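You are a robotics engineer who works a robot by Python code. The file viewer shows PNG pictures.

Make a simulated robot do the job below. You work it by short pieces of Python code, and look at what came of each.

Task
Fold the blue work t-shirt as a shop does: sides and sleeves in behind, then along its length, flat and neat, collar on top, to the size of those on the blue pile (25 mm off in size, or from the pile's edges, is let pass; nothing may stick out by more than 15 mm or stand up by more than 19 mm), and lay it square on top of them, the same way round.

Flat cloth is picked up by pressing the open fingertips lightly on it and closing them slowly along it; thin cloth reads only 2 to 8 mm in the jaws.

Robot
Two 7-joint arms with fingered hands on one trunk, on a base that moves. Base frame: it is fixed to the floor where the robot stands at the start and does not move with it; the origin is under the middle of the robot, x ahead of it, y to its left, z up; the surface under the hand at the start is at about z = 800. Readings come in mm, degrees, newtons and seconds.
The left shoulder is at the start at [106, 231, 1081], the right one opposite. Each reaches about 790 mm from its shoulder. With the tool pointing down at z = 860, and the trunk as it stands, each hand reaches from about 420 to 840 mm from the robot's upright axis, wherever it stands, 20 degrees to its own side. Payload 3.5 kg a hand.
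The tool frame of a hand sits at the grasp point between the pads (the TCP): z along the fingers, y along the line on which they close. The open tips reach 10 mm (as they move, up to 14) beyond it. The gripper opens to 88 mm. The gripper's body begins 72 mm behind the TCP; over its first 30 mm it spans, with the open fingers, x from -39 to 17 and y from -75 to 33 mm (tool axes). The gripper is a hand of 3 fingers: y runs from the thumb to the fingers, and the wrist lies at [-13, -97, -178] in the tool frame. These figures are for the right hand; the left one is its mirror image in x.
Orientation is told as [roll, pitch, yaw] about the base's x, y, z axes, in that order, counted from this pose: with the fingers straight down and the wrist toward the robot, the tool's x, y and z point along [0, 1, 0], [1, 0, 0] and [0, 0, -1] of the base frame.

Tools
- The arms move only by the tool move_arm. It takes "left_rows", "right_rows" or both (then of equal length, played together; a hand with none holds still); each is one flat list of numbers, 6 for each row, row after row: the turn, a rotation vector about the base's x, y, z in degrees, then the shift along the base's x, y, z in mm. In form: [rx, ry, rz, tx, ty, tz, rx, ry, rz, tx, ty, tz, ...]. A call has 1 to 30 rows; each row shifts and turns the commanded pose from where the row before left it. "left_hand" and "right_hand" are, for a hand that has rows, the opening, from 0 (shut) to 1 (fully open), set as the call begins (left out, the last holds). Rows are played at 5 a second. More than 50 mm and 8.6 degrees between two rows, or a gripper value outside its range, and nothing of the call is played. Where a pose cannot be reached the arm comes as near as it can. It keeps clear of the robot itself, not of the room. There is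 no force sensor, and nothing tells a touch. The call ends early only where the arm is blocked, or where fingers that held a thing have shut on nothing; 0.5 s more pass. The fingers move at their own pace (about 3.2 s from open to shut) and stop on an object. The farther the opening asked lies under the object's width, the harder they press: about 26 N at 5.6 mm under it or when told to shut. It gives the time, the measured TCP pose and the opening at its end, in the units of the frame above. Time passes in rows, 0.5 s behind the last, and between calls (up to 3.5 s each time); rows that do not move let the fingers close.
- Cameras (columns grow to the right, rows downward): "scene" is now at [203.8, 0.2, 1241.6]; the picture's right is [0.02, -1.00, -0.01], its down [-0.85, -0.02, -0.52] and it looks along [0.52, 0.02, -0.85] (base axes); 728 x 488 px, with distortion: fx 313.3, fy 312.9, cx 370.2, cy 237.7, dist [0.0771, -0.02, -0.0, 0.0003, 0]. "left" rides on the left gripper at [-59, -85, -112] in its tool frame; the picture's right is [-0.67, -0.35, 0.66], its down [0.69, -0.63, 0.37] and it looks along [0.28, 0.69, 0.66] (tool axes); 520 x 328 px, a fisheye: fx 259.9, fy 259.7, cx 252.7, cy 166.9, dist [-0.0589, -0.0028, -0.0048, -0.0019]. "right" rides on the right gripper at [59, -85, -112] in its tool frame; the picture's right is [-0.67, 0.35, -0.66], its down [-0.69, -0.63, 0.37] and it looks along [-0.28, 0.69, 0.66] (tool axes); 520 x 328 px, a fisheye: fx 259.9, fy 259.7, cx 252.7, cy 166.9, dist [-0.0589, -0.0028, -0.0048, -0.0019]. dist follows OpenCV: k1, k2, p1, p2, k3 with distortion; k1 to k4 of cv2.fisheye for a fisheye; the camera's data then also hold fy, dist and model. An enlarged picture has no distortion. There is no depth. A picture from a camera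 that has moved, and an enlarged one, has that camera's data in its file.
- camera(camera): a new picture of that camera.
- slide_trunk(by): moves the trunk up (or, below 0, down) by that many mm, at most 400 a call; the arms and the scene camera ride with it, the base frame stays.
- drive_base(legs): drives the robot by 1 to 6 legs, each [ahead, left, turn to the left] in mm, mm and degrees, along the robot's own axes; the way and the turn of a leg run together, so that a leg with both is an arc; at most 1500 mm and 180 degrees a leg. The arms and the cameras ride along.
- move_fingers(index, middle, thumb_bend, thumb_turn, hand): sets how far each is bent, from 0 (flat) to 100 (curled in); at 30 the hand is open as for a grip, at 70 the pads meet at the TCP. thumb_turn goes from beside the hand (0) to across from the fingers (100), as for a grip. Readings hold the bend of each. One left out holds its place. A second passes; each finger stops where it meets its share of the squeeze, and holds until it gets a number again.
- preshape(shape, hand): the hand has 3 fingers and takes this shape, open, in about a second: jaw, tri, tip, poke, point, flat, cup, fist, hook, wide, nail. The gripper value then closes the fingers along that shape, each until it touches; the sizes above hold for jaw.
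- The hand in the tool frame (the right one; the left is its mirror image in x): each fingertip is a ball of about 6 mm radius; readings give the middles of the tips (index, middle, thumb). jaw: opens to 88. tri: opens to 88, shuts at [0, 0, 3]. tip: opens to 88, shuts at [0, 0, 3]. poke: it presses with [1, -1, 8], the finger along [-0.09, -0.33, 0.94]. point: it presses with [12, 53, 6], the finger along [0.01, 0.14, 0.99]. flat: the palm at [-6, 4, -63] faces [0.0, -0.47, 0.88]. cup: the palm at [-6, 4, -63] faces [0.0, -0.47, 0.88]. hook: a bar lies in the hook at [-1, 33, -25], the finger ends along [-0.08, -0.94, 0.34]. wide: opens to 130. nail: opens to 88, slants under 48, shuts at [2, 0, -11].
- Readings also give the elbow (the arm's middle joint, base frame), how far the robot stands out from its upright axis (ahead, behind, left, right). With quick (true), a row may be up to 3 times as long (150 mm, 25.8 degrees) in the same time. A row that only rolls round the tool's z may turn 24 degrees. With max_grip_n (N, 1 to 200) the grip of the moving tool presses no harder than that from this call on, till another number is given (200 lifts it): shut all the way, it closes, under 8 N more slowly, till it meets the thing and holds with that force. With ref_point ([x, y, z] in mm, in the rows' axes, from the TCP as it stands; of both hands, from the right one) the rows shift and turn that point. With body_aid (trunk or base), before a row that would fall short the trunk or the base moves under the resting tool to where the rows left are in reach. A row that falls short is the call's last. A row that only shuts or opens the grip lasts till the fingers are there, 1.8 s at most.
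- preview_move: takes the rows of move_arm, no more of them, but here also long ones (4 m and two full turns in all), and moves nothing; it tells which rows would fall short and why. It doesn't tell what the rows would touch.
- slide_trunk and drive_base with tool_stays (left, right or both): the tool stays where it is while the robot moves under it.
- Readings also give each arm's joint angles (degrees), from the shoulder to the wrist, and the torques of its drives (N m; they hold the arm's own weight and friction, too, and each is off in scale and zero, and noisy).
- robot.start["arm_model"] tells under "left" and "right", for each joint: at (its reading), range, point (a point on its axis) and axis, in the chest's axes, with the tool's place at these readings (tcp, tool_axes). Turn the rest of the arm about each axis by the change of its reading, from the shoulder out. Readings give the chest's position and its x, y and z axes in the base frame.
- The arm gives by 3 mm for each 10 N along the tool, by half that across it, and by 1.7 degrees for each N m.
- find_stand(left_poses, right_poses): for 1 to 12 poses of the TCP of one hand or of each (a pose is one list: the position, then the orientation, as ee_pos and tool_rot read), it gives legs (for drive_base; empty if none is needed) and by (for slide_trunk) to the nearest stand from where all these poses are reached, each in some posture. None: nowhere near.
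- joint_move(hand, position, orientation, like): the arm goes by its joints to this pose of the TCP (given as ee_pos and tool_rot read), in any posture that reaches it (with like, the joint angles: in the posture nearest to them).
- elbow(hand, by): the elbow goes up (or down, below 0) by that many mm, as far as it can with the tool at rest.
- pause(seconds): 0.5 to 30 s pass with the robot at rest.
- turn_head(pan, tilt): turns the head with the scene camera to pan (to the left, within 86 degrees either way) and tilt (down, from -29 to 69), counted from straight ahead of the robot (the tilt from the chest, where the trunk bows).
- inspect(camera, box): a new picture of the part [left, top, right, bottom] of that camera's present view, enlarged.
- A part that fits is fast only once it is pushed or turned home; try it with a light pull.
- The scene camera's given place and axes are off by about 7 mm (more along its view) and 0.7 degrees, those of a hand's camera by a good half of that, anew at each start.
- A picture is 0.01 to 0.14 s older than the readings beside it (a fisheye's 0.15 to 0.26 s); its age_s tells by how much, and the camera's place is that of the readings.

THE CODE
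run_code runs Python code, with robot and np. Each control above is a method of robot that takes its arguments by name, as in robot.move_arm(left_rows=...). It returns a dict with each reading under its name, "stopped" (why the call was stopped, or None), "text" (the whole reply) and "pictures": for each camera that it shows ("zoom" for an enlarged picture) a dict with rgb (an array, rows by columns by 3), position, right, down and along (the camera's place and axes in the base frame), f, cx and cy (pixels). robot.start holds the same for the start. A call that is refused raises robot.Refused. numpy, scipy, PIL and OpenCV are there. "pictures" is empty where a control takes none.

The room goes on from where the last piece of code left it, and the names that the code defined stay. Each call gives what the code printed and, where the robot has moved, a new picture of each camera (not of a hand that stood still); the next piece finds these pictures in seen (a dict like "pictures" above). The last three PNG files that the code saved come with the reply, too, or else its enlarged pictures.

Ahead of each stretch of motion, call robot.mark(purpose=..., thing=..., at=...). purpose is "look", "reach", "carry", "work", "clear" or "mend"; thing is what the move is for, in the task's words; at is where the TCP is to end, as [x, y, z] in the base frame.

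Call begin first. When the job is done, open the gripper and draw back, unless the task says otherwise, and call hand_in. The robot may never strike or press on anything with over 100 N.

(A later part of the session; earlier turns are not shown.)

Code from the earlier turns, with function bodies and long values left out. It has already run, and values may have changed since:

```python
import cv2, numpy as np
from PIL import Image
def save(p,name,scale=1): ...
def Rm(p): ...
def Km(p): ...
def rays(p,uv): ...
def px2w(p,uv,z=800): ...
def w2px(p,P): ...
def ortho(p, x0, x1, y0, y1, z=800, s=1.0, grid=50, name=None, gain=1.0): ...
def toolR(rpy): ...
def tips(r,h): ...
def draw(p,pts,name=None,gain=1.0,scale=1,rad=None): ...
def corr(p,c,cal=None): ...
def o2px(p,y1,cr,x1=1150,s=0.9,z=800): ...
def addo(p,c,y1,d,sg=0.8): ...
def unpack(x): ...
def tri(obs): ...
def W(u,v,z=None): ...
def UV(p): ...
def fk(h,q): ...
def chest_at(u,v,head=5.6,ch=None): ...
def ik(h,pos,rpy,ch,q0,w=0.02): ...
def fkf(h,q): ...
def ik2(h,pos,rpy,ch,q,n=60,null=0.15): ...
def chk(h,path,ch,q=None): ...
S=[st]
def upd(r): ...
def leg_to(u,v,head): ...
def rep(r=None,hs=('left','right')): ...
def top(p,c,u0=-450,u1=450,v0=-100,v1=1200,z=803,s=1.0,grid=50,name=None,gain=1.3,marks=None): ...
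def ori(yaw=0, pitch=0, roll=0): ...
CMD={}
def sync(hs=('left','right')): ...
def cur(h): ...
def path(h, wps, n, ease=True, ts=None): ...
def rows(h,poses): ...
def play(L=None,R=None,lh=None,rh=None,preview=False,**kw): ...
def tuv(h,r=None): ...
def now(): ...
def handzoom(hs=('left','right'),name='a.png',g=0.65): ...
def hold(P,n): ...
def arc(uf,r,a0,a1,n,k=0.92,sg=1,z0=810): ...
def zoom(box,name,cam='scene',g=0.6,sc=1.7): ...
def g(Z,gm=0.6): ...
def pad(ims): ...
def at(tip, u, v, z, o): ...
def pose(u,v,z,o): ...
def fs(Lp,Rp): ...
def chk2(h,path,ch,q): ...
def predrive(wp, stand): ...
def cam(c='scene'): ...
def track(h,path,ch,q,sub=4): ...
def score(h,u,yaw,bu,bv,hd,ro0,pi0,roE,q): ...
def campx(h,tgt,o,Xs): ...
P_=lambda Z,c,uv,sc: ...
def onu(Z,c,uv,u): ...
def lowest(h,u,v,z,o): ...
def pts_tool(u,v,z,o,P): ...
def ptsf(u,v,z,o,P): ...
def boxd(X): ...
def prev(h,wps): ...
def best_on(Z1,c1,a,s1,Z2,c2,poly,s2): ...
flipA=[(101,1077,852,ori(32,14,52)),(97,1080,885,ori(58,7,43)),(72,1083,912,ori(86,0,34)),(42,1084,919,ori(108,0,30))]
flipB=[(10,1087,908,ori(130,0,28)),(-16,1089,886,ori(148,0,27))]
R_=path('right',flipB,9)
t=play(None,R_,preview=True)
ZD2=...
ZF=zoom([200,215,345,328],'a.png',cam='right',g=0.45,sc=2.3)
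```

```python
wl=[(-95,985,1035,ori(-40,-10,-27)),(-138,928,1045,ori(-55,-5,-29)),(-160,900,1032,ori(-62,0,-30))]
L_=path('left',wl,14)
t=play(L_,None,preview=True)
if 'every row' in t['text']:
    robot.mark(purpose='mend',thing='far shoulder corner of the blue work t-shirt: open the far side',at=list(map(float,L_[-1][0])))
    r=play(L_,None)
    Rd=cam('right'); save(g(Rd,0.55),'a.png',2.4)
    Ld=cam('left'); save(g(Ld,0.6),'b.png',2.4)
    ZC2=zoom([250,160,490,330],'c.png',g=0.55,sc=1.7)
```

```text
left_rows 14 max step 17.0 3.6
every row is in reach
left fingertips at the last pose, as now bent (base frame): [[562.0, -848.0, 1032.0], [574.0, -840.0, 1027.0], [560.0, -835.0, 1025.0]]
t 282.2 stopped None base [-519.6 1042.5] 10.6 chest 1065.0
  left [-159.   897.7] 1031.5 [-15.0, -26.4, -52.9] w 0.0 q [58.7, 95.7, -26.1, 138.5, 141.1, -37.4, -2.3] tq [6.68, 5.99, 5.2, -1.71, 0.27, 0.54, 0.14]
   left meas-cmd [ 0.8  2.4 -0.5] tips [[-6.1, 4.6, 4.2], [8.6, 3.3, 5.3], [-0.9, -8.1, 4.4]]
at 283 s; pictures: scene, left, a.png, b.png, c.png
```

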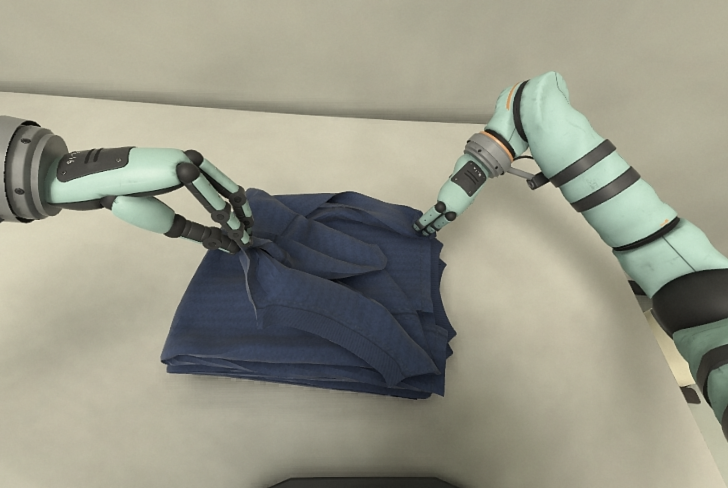

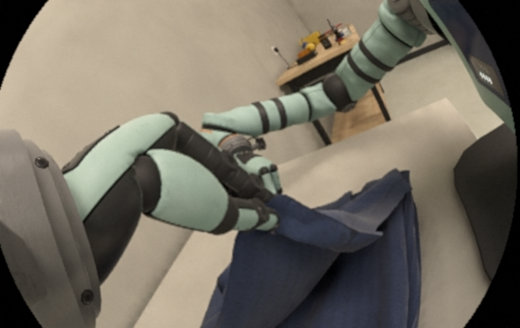

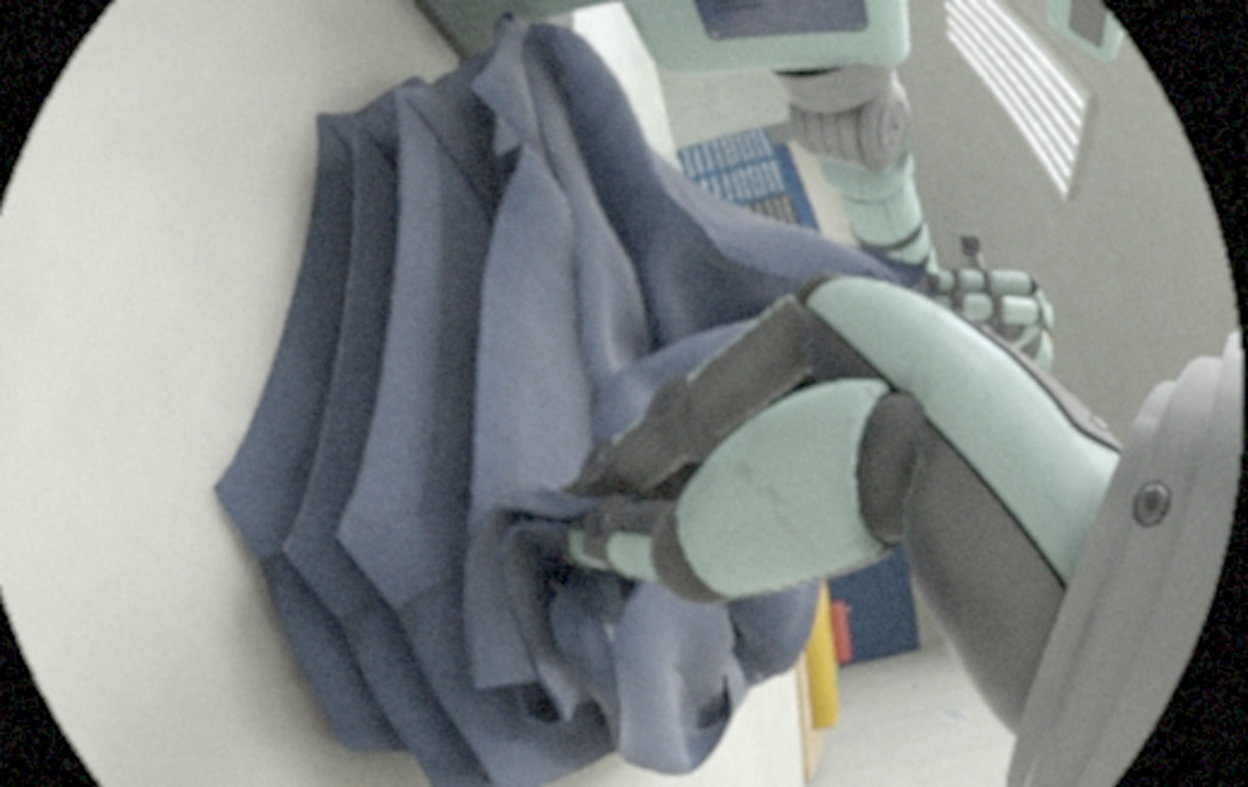

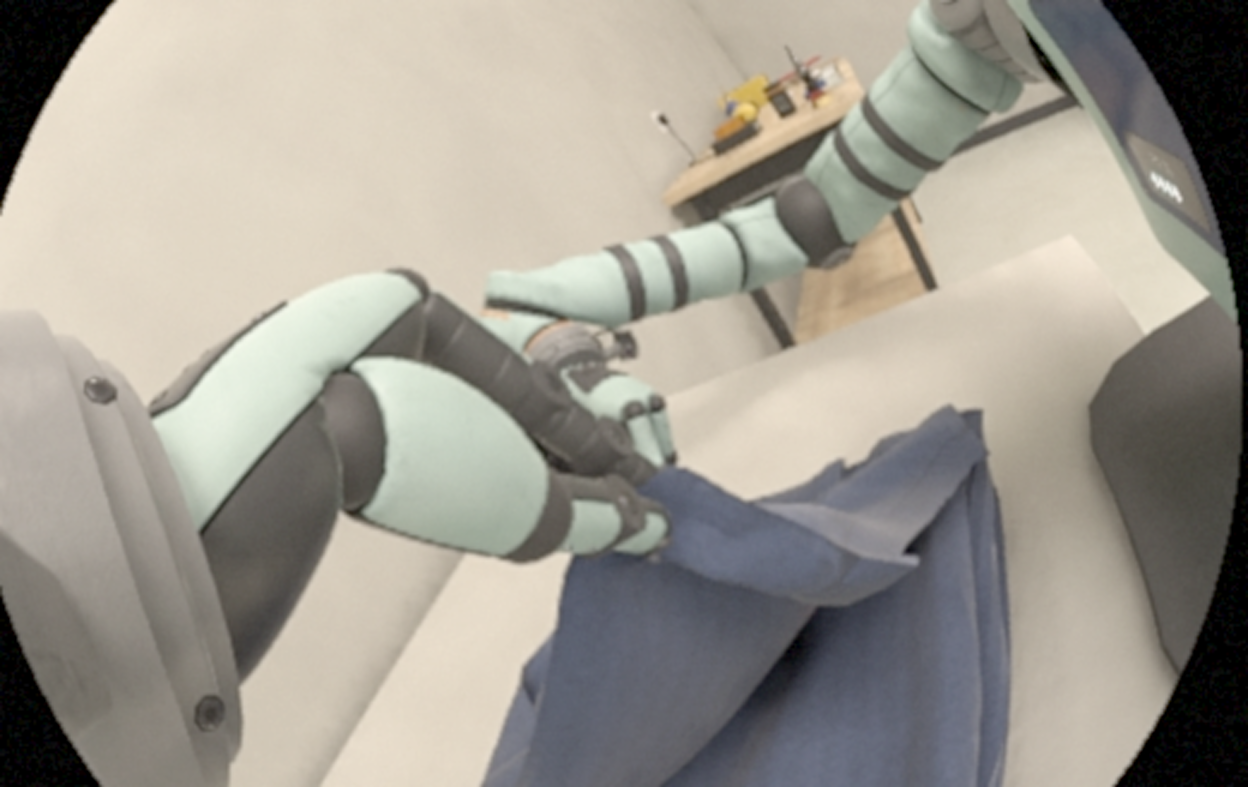

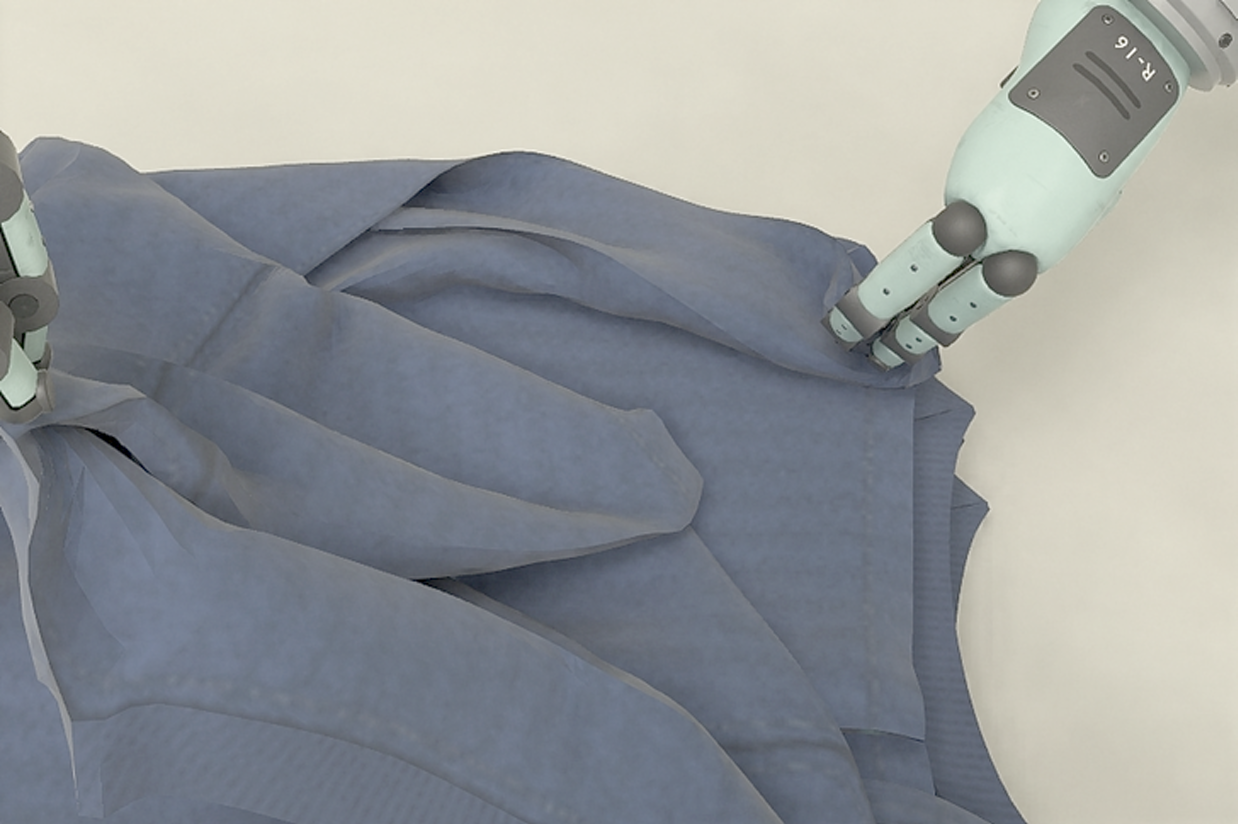

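```python
Pc=cam('scene')
Zc1=zoom([280,175,450,260],'a.png',g=0.5,sc=1.9)
top(ZC2,'scene',-200,110,760,1160,z=868,s=3,name='b.png',gain=1.9)
ZF=zoom([200,205,345,328],'c.png',cam='right',g=0.45,sc=2.0)
```

```text
at 283 s; pictures: a.png, b.png, c.png
```

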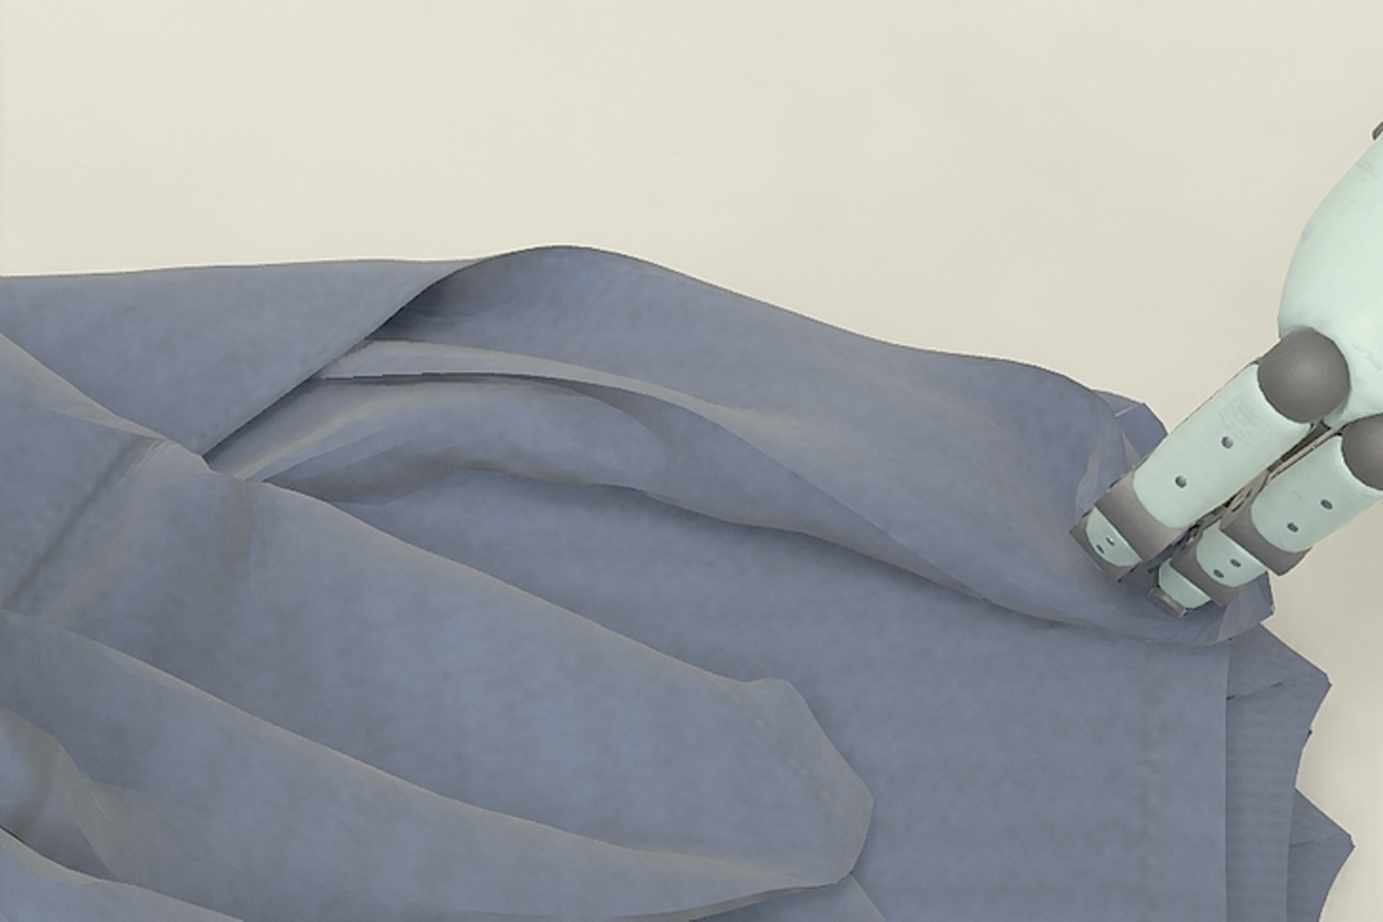

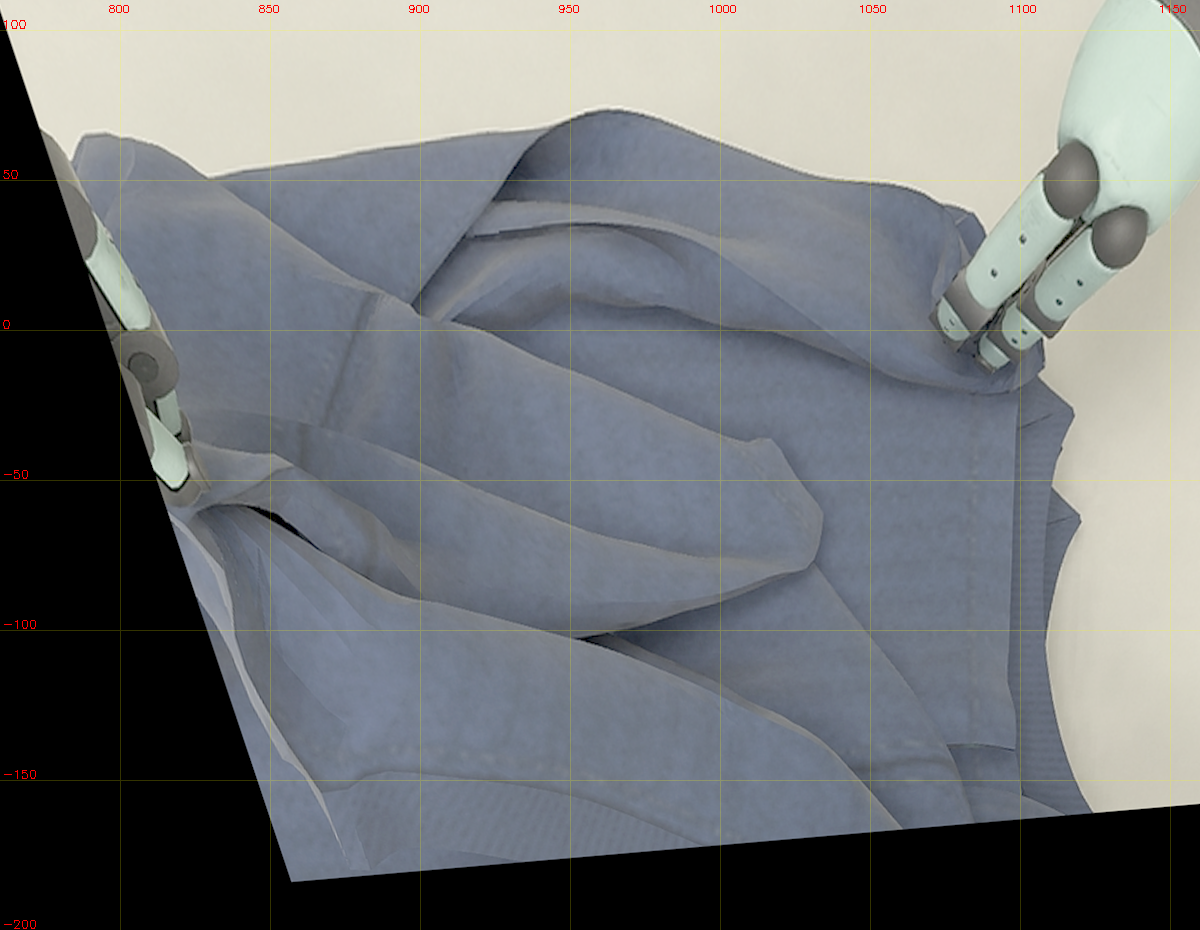

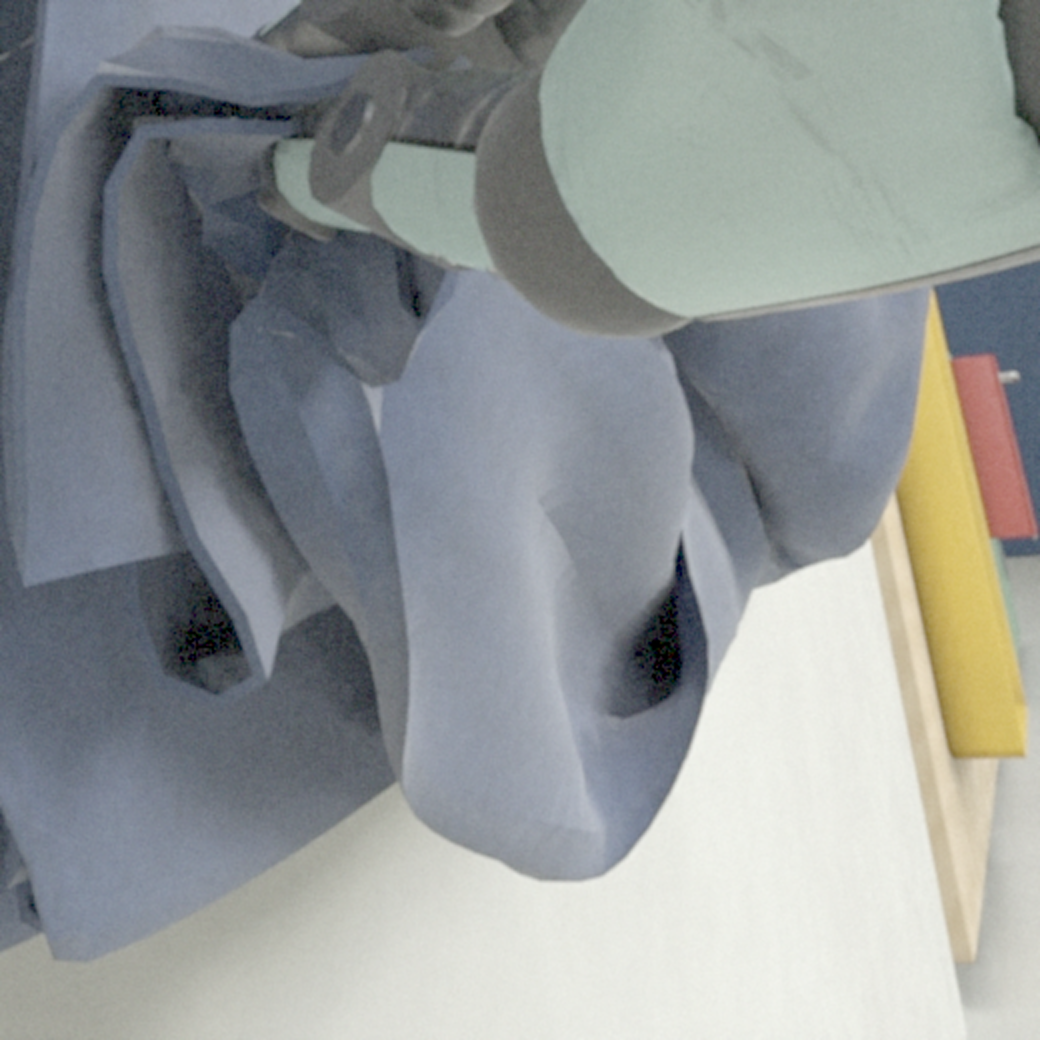

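```python
c0=cur('right')
R_=[CMD['right']]*5+path('right',[(c0[0]+2,c0[1]+14,c0[2]+28,ori(146,-2,24)),(15,1110,945,ori(110,-4,14)),(35,1095,955,ori(60,0,10)),(42,1075,945,ori(22,0,10))],22,ts=[0.2,0.45,0.75,1])
t=play(None,R_,preview=True)
if 'every row' in t['text']:
    robot.mark(purpose='mend',thing='far side flap of the blue work t-shirt: take it anew by its seam',at=list(map(float,R_[-1][0])))
    r=play(None,R_,rh=0.45)
    Rd=cam('right'); save(g(Rd,0.55),'a.png',2.4)
    ZR4=zoom([60,90,300,328],'b.png',cam='right',g=0.5,sc=2.3)
    Zc1=zoom([290,165,460,265],'c.png',g=0.5,sc=1.9)
```

```text
right_rows 27 max step 11.0 9.7
every row is in reach
right fingertips at the last pose, as now bent (base frame): [[780.0, -989.0, 943.0], [787.0, -1001.0, 941.0], [780.0, -997.0, 942.0]]
Traceback (most recent call last):
  File "code130", line 6, in <module>
    r=play(None,R_,rh=0.45)
  File "code18", line 40, in play
    r=upd(robot.move_arm(**a,**kw))
          ~~~~~~~~~~~~~~^^^^^^^^^^
Refused: row 16 steps farther than a row can; nothing moved
at 283 s; pictures: scene
```

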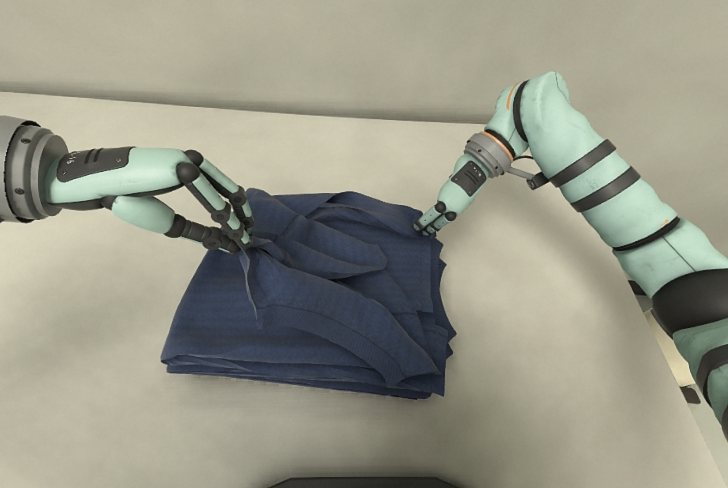

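```python
R_=[CMD['right']]*5+path('right',[(c0[0]+2,c0[1]+14,c0[2]+28,ori(146,-2,24)),(15,1110,945,ori(110,-4,14)),(35,1095,955,ori(60,0,10)),(42,1075,945,ori(22,0,10))],23,ease=False,ts=[0.16,0.42,0.73,1])
t=play(None,R_,preview=True)
if 'every row' in t['text']:
    robot.mark(purpose='mend',thing='far side flap of the blue work t-shirt: take it anew by its seam',at=list(map(float,R_[-1][0])))
    r=play(None,R_,rh=0.45)
    Rd=cam('right'); save(g(Rd,0.55),'a.png',2.4)
    ZR4=zoom([60,90,300,328],'b.png',cam='right',g=0.5,sc=2.3)
    Zc1=zoom([290,165,460,265],'c.png',g=0.5,sc=1.9)
```

```text
right_rows 28 max step 9.7 7.0
every row is in reach
right fingertips at the last pose, as now bent (base frame): [[780.0, -989.0, 943.0], [788.0, -1000.0, 941.0], [780.0, -997.0, 943.0]]
t 289.8 stopped None base [-519.6 1042.5] 10.6 chest 1064.2
  right [  43.1 1072.3] 945.5 [8.9, -3.7, 27.2] w 39.9 q [81.6, 56.2, -48.3, 113.8, 86.7, -90.1, 85.5] tq [13.01, 5.83, 4.5, 0.1, -0.21, 0.28, 0.0]
   right meas-cmd [0.8 2.8 0.5] tips [[5.4, 25.7, 2.8], [-8.5, 26.2, 2.7], [0.1, -27.3, 3.0]]
at 290 s; pictures: scene, right, a.png, b.png, c.png
```

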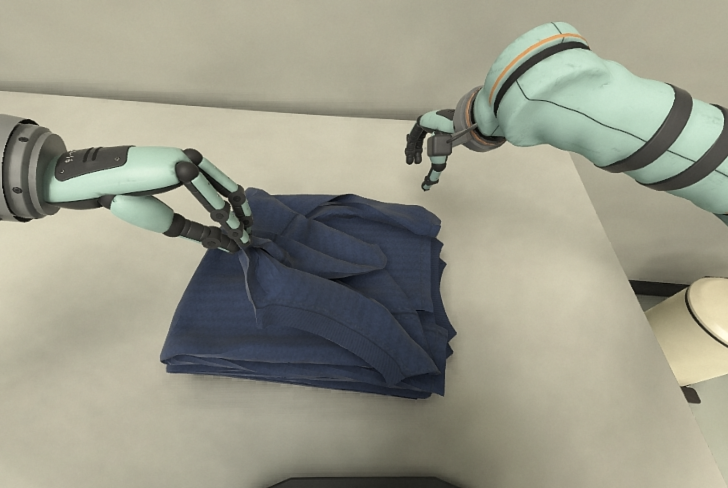

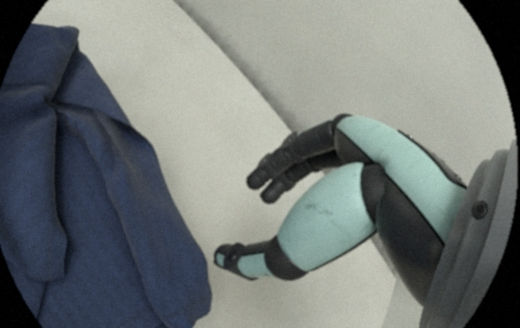

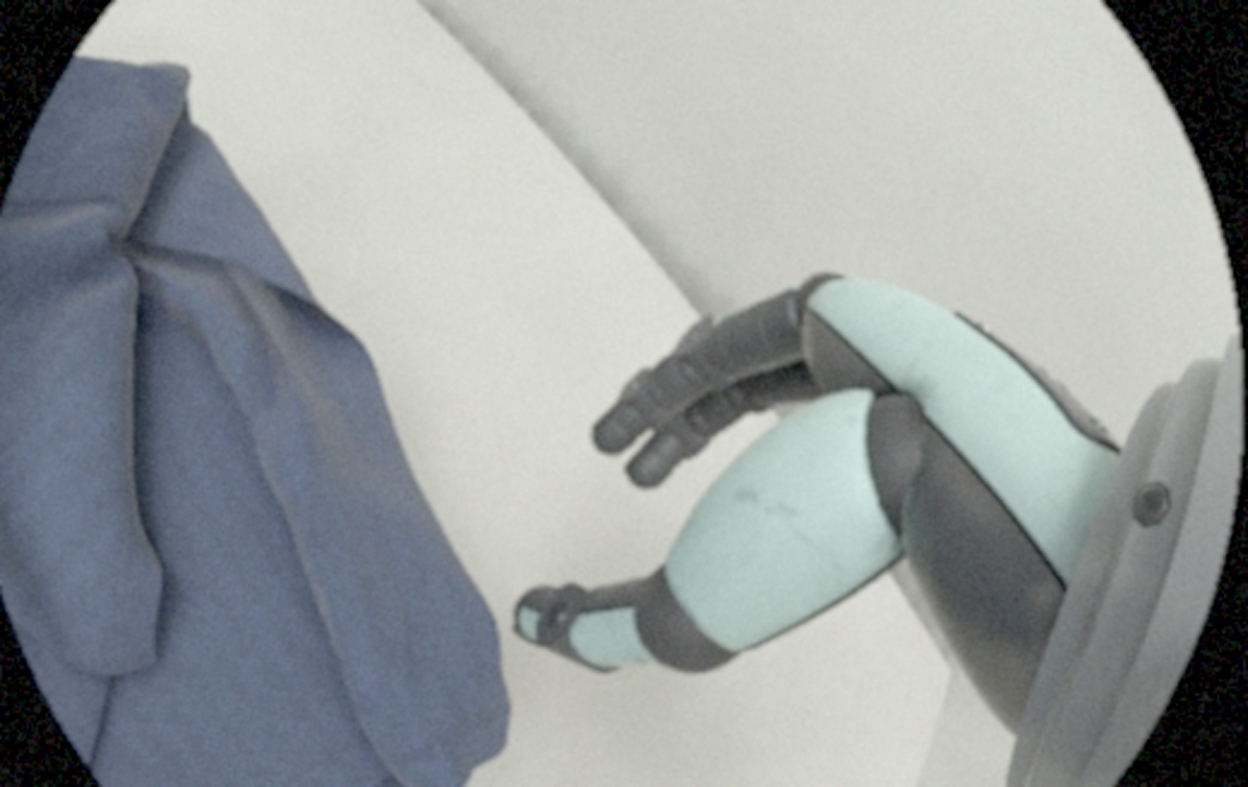

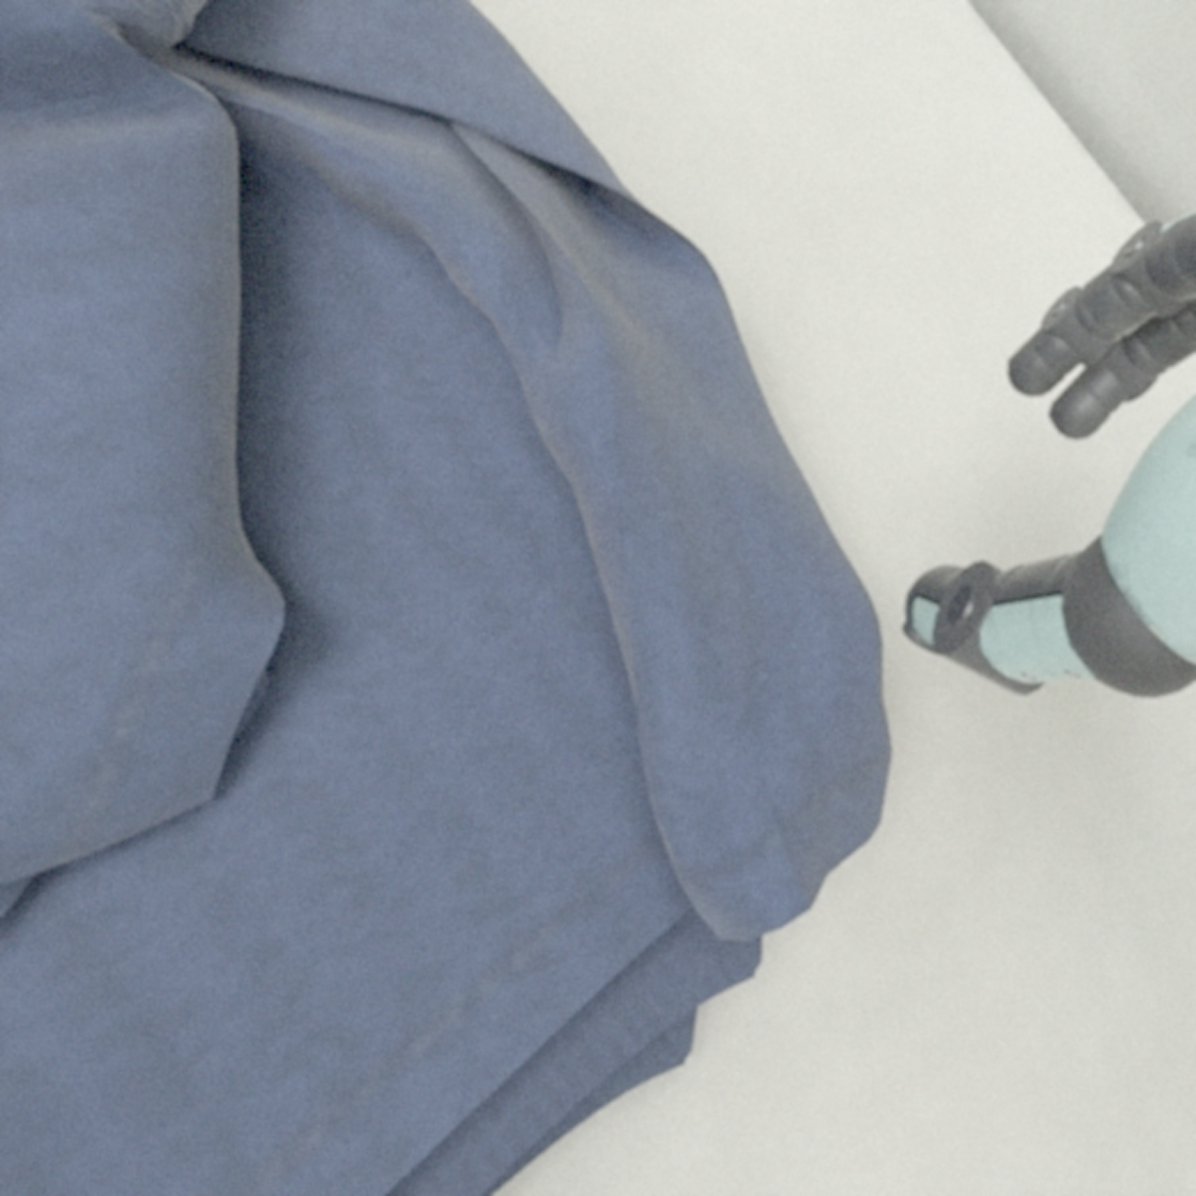

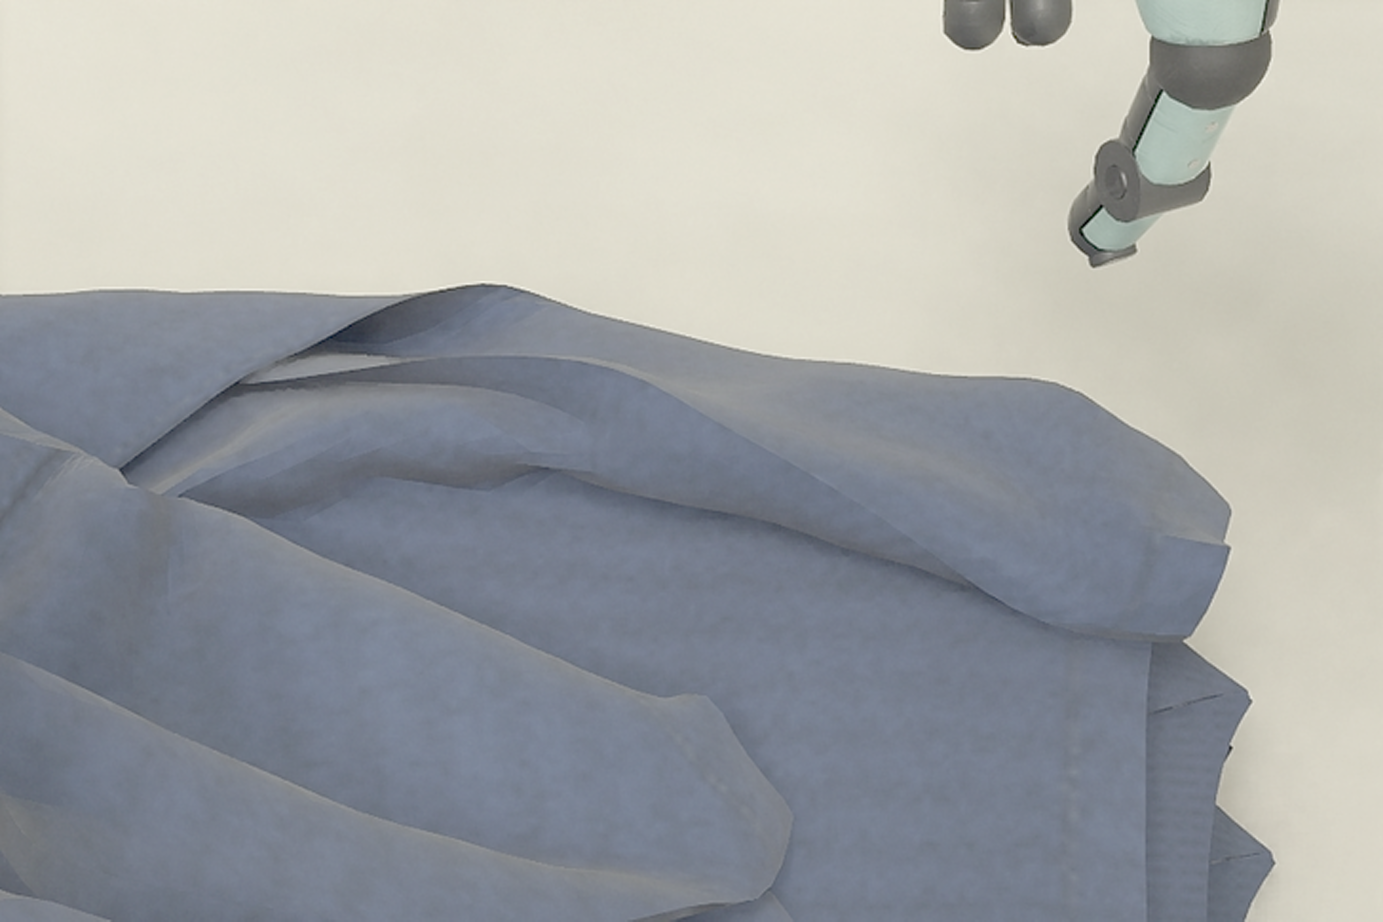

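```python
for k,a,b in (('fold2 hem',(735,940),(1187,640)),('h1',(820,880),(1228,546)),('h2',(875,830),(1230,510)),('h3',(890,750),(1180,455)),('bump',(878,620),(1055,383)),('hood',(705,258),(495,285)),('sl1',(285,605),(700,697)),('sl2',(215,798),(792,820)),('cross',(175,48),(120,470)),('hemedge',(692,912),(1150,643))):
    X,e=tri([P_(ZR4,'right',a,2.3),P_(Zc1,'scene',b,1.9)]); print(k,UV(X),round(X[2],1),e)
sil=[(470,0),(620,190),(705,258),(750,370),(810,500),(865,590),(882,640),(890,750),(878,825)]
for b in ((150,291),(380,296),(600,315),(780,356),(950,376),(1055,383),(1120,420)): print('sil',b,best_on(Zc1,'scene',b,1.9,ZR4,'right',sil,2.3))
f2=[(235,110),(420,240),(490,320),(570,480),(625,660),(660,830),(700,920)]
for b in ((380,478),(560,470),(780,523),(970,583),(1060,625)): print('f2',b,best_on(Zc1,'scene',b,1.9,ZR4,'right',f2,2.3))
sf=[(175,70),(238,130),(238,500),(285,605)]
for b in ((200,497),(400,580),(600,672)): print('foot',b,best_on(Zc1,'scene',b,1.9,ZR4,'right',sf,2.3))
top(Zc1,'scene',-100,110,830,1160,z=876,s=3.6,name='a.png',gain=2.0)
```

```text
fold2 hem [ -14.  1109.3] 866.9 [2.1, 2.1]
h1 [   1.  1113.8] 876.8 [0.1, 0.1]
h2 [  18.5 1117.5] 867.2 [0.5, 0.5]
h3 [  31.  1107.7] 868.4 [0.3, 0.3]
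bump [  46.3 1082.7] 870.5 [0.4, 0.4]
hood [ 78.9 963.5] 853.7 [1.3, 1.3]
sl1 [ -43.2 1015.8] 877.3 [0.4, 0.4]
sl2 [ -60.2 1035. ] 864.1 [0.6, 0.6]
cross [-15.9 907.5] 894.5 [2.1, 2.1]
hemedge [ -17.6 1100.6] 869.2 [0.8, 0.8]
sil (150, 291) (0.4, [502.0, 41.0], [50.0, 896.0, 877.0])
sil (380, 296) (0.1, [609.0, 176.0], [55.0, 943.0, 874.0])
sil (600, 315) (0.3, [728.0, 314.0], [70.0, 987.0, 858.0])
sil (780, 356) (0.1, [780.0, 435.0], [62.0, 1026.0, 856.0])
sil (950, 376) (0.0, [838.0, 545.0], [53.0, 1062.0, 864.0])
sil (1055, 383) (0.0, [875.0, 619.0], [45.0, 1082.0, 872.0])
sil (1120, 420) (0.2, [885.0, 679.0], [41.0, 1096.0, 867.0])
f2 (380, 478) (0.1, [420.0, 240.0], [6.0, 950.0, 874.0])
f2 (560, 470) (0.3, [507.0, 354.0], [7.0, 986.0, 879.0])
f2 (780, 523) (0.2, [586.0, 531.0], [1.0, 1028.0, 874.0])
f2 (970, 583) (0.5, [635.0, 709.0], [-8.0, 1065.0, 872.0])
f2 (1060, 625) (0.5, [658.0, 818.0], [-14.0, 1084.0, 868.0])
foot (200, 497) (0.1, [206.0, 100.0], [-17.0, 921.0, 893.0])
foot (400, 580) (0.3, [238.0, 289.0], [-28.0, 959.0, 885.0])
foot (600, 672) (0.2, [241.0, 508.0], [-42.0, 998.0, 881.0])
at 290 s; pictures: a.png
```

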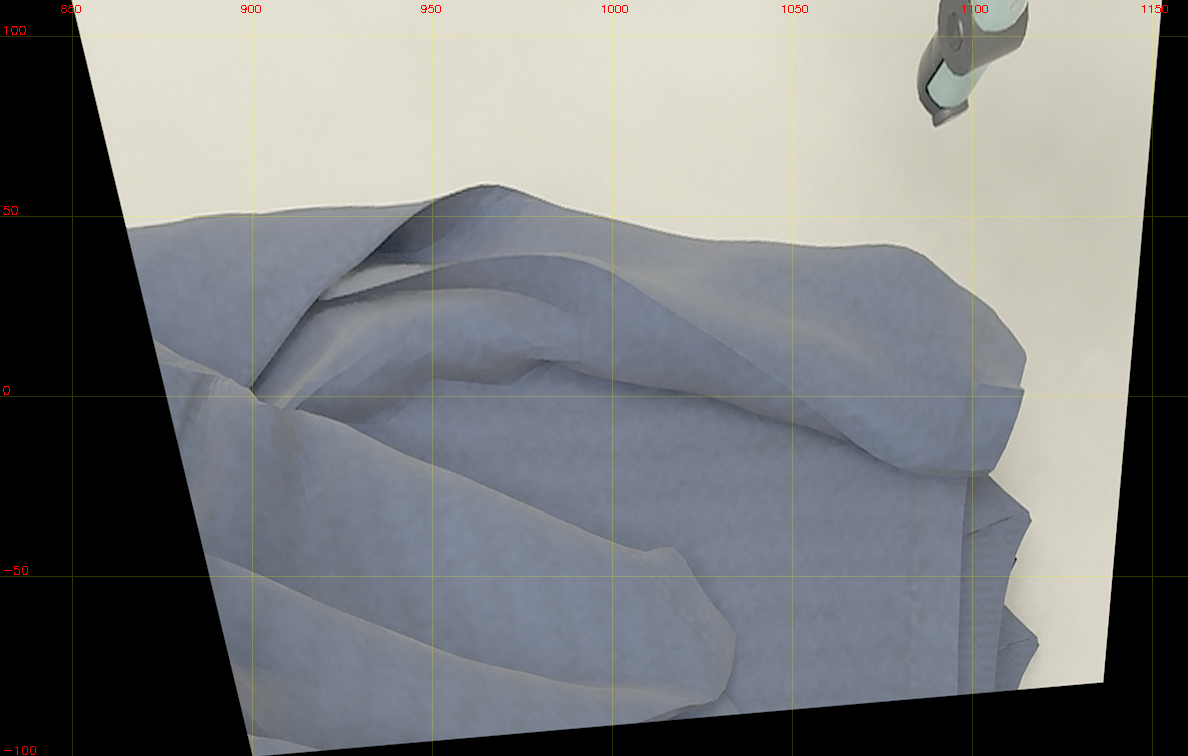

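```python
def sweep(A,ca,B,cb,u0,u1,v0,v1,zs,s=2.0,win=7,hp=(0.7,4),name=None,lo=None,hi=None):
    sc=[]
    def prep(P,c,z):
        im=top(P,c,u0,u1,v0,v1,z=z,s=s,grid=0,gain=1.0).astype(np.float32).mean(2); m=im>1
        im=np.log(im+8); f=cv2.GaussianBlur(im,(0,0),hp[0]*s)-cv2.GaussianBlur(im,(0,0),hp[1]*s)
        return np.clip(f,-0.035,0.035)*m
    for z in zs:
        a=prep(A,ca,z); b=prep(B,cb,z); G=lambda x:cv2.GaussianBlur(x,(0,0),win*s)
        sc.append((G(a*b)-G(a)*G(b))/np.sqrt(np.maximum(G(a*a)-G(a)**2,1e-9)*np.maximum(G(b*b)-G(b)**2,1e-9)))
    sc=np.array(sc); Zm=np.array(zs)[sc.argmax(0)]; Q=sc.max(0)
    if name:
        lo=lo or min(zs); hi=hi or max(zs)
        base=top(A,ca,u0,u1,v0,v1,z=float(np.median(Zm)),s=s,grid=50,gain=2.0)
        col=cv2.applyColorMap(np.clip((Zm-lo)/(hi-lo)*255,0,255).astype(np.uint8),cv2.COLORMAP_JET)[...,::-1]
        w=(0.35*(Q>0.35))[...,None]; im=(base*(1-w)+col*w).astype(np.uint8); k=1200/im.shape[1]; im=cv2.resize(im,None,fx=k,fy=k)
        st=15 if (v1-v0)<260 else 20
        for u in np.arange(u0+8,u1,st):
            for v in np.arange(v0+8,v1,st):
                i,j=int((u1-u)*s),int((v-v0)*s)
                if i<Zm.shape[0] and j<Zm.shape[1] and Q[i,j]>0.35: cv2.putText(im,str(int(Zm[i,j]-800)),(int(j*k)-9,int(i*k)+5),0,0.5,(255,255,255),1)
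        Image.fromarray(im).save(name)
    return Zm,Q
Zs4=robot.inspect(camera='scene',box=[335,180,450,275])['pictures']['zoom']
Zr4=robot.inspect(camera='right',box=[40,130,230,328])['pictures']['zoom']
Zm,Q=sweep(Zs4,'scene',Zr4,'right',-90,90,940,1130,np.arange(845,900,1.0),win=5,name='a.png')
print(Q.mean())
```

```text
0.5861391
at 290 s; pictures: a.png
```

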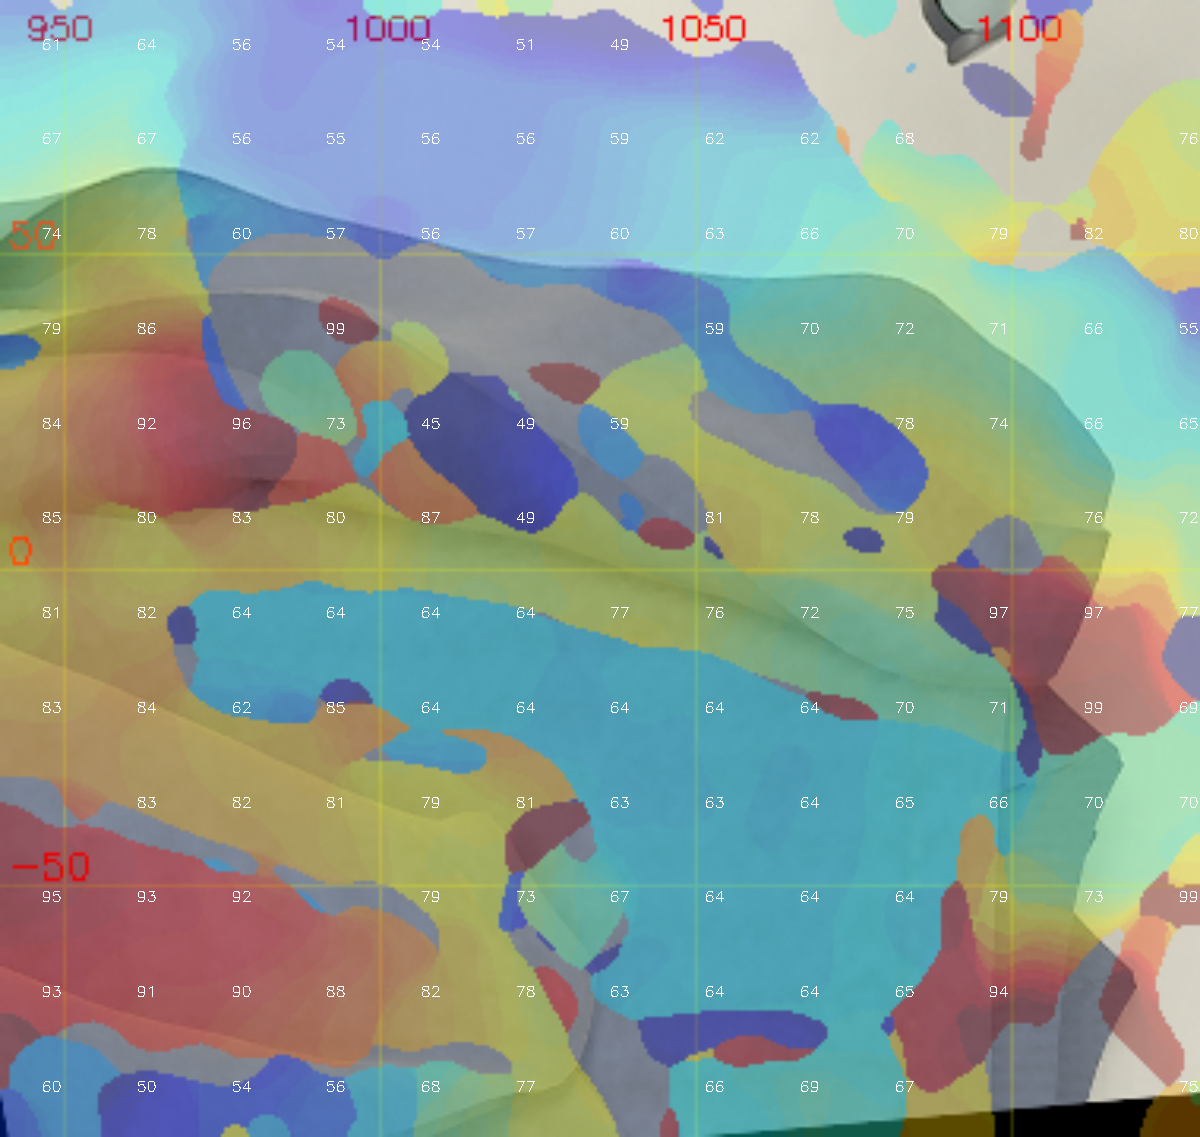

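```python
TH45=[0,-27.3,3]
oS=ori(-5,12,6)
wS=at(TH45,31,1064,880.5,oS)
print(np.round(wS[:3]),ptsf(*wS,[(5.4,25.7,2.8),(-8.5,26.2,2.7),TH45]).round(1))
R_=path('right',[(wS[0]-2,wS[1],915,ori(3,9,7)),wS],9)
t=play(None,R_,preview=True)
if 'every row' in t['text']:
    robot.mark(purpose='mend',thing='far side flap of the blue work t-shirt: its seam',at=list(map(float,R_[-1][0])))
    r=play(None,R_)
    print(tuv('right'),tips(S[0],'right')[:,2])
    ZR5=zoom([150,130,330,320],'a.png',cam='right',g=0.5,sc=2.0)
    Zc2=zoom([370,165,470,250],'c.png',g=0.5,sc=1.6)
```

```text
[  58. 1066.  878.] [[  83.1 1062.1  869.8]
 [  82.5 1075.9  868.6]
 [  31.  1064.   880.5]]
right_rows 9 max step 14.4 4.3
every row is in reach
right fingertips at the last pose, as now bent (base frame): [[823.0, -977.0, 870.0], [823.0, -991.0, 869.0], [771.0, -984.0, 881.0]]
t 292.2 stopped None base [-519.6 1042.5] 10.6 chest 1064.1
  right [  59.1 1063.7] 878.2 [4.9, 12.6, 1.9] w 39.9 q [89.5, 46.2, -62.6, 98.2, 95.8, -104.9, 113.1] tq [14.0, 5.37, 4.49, 0.41, -0.36, 0.1, -0.01]
   right meas-cmd [0.6 2.4 0.7] tips [[5.4, 25.7, 2.8], [-8.5, 26.2, 2.7], [0.1, -27.3, 3.0]]
[[  84.  1059.7]
 [  83.3 1073.6]
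 [  31.9 1061.6]] [870.3 869.2 881.2]
at 292 s; pictures: scene, right, a.png, c.png
```

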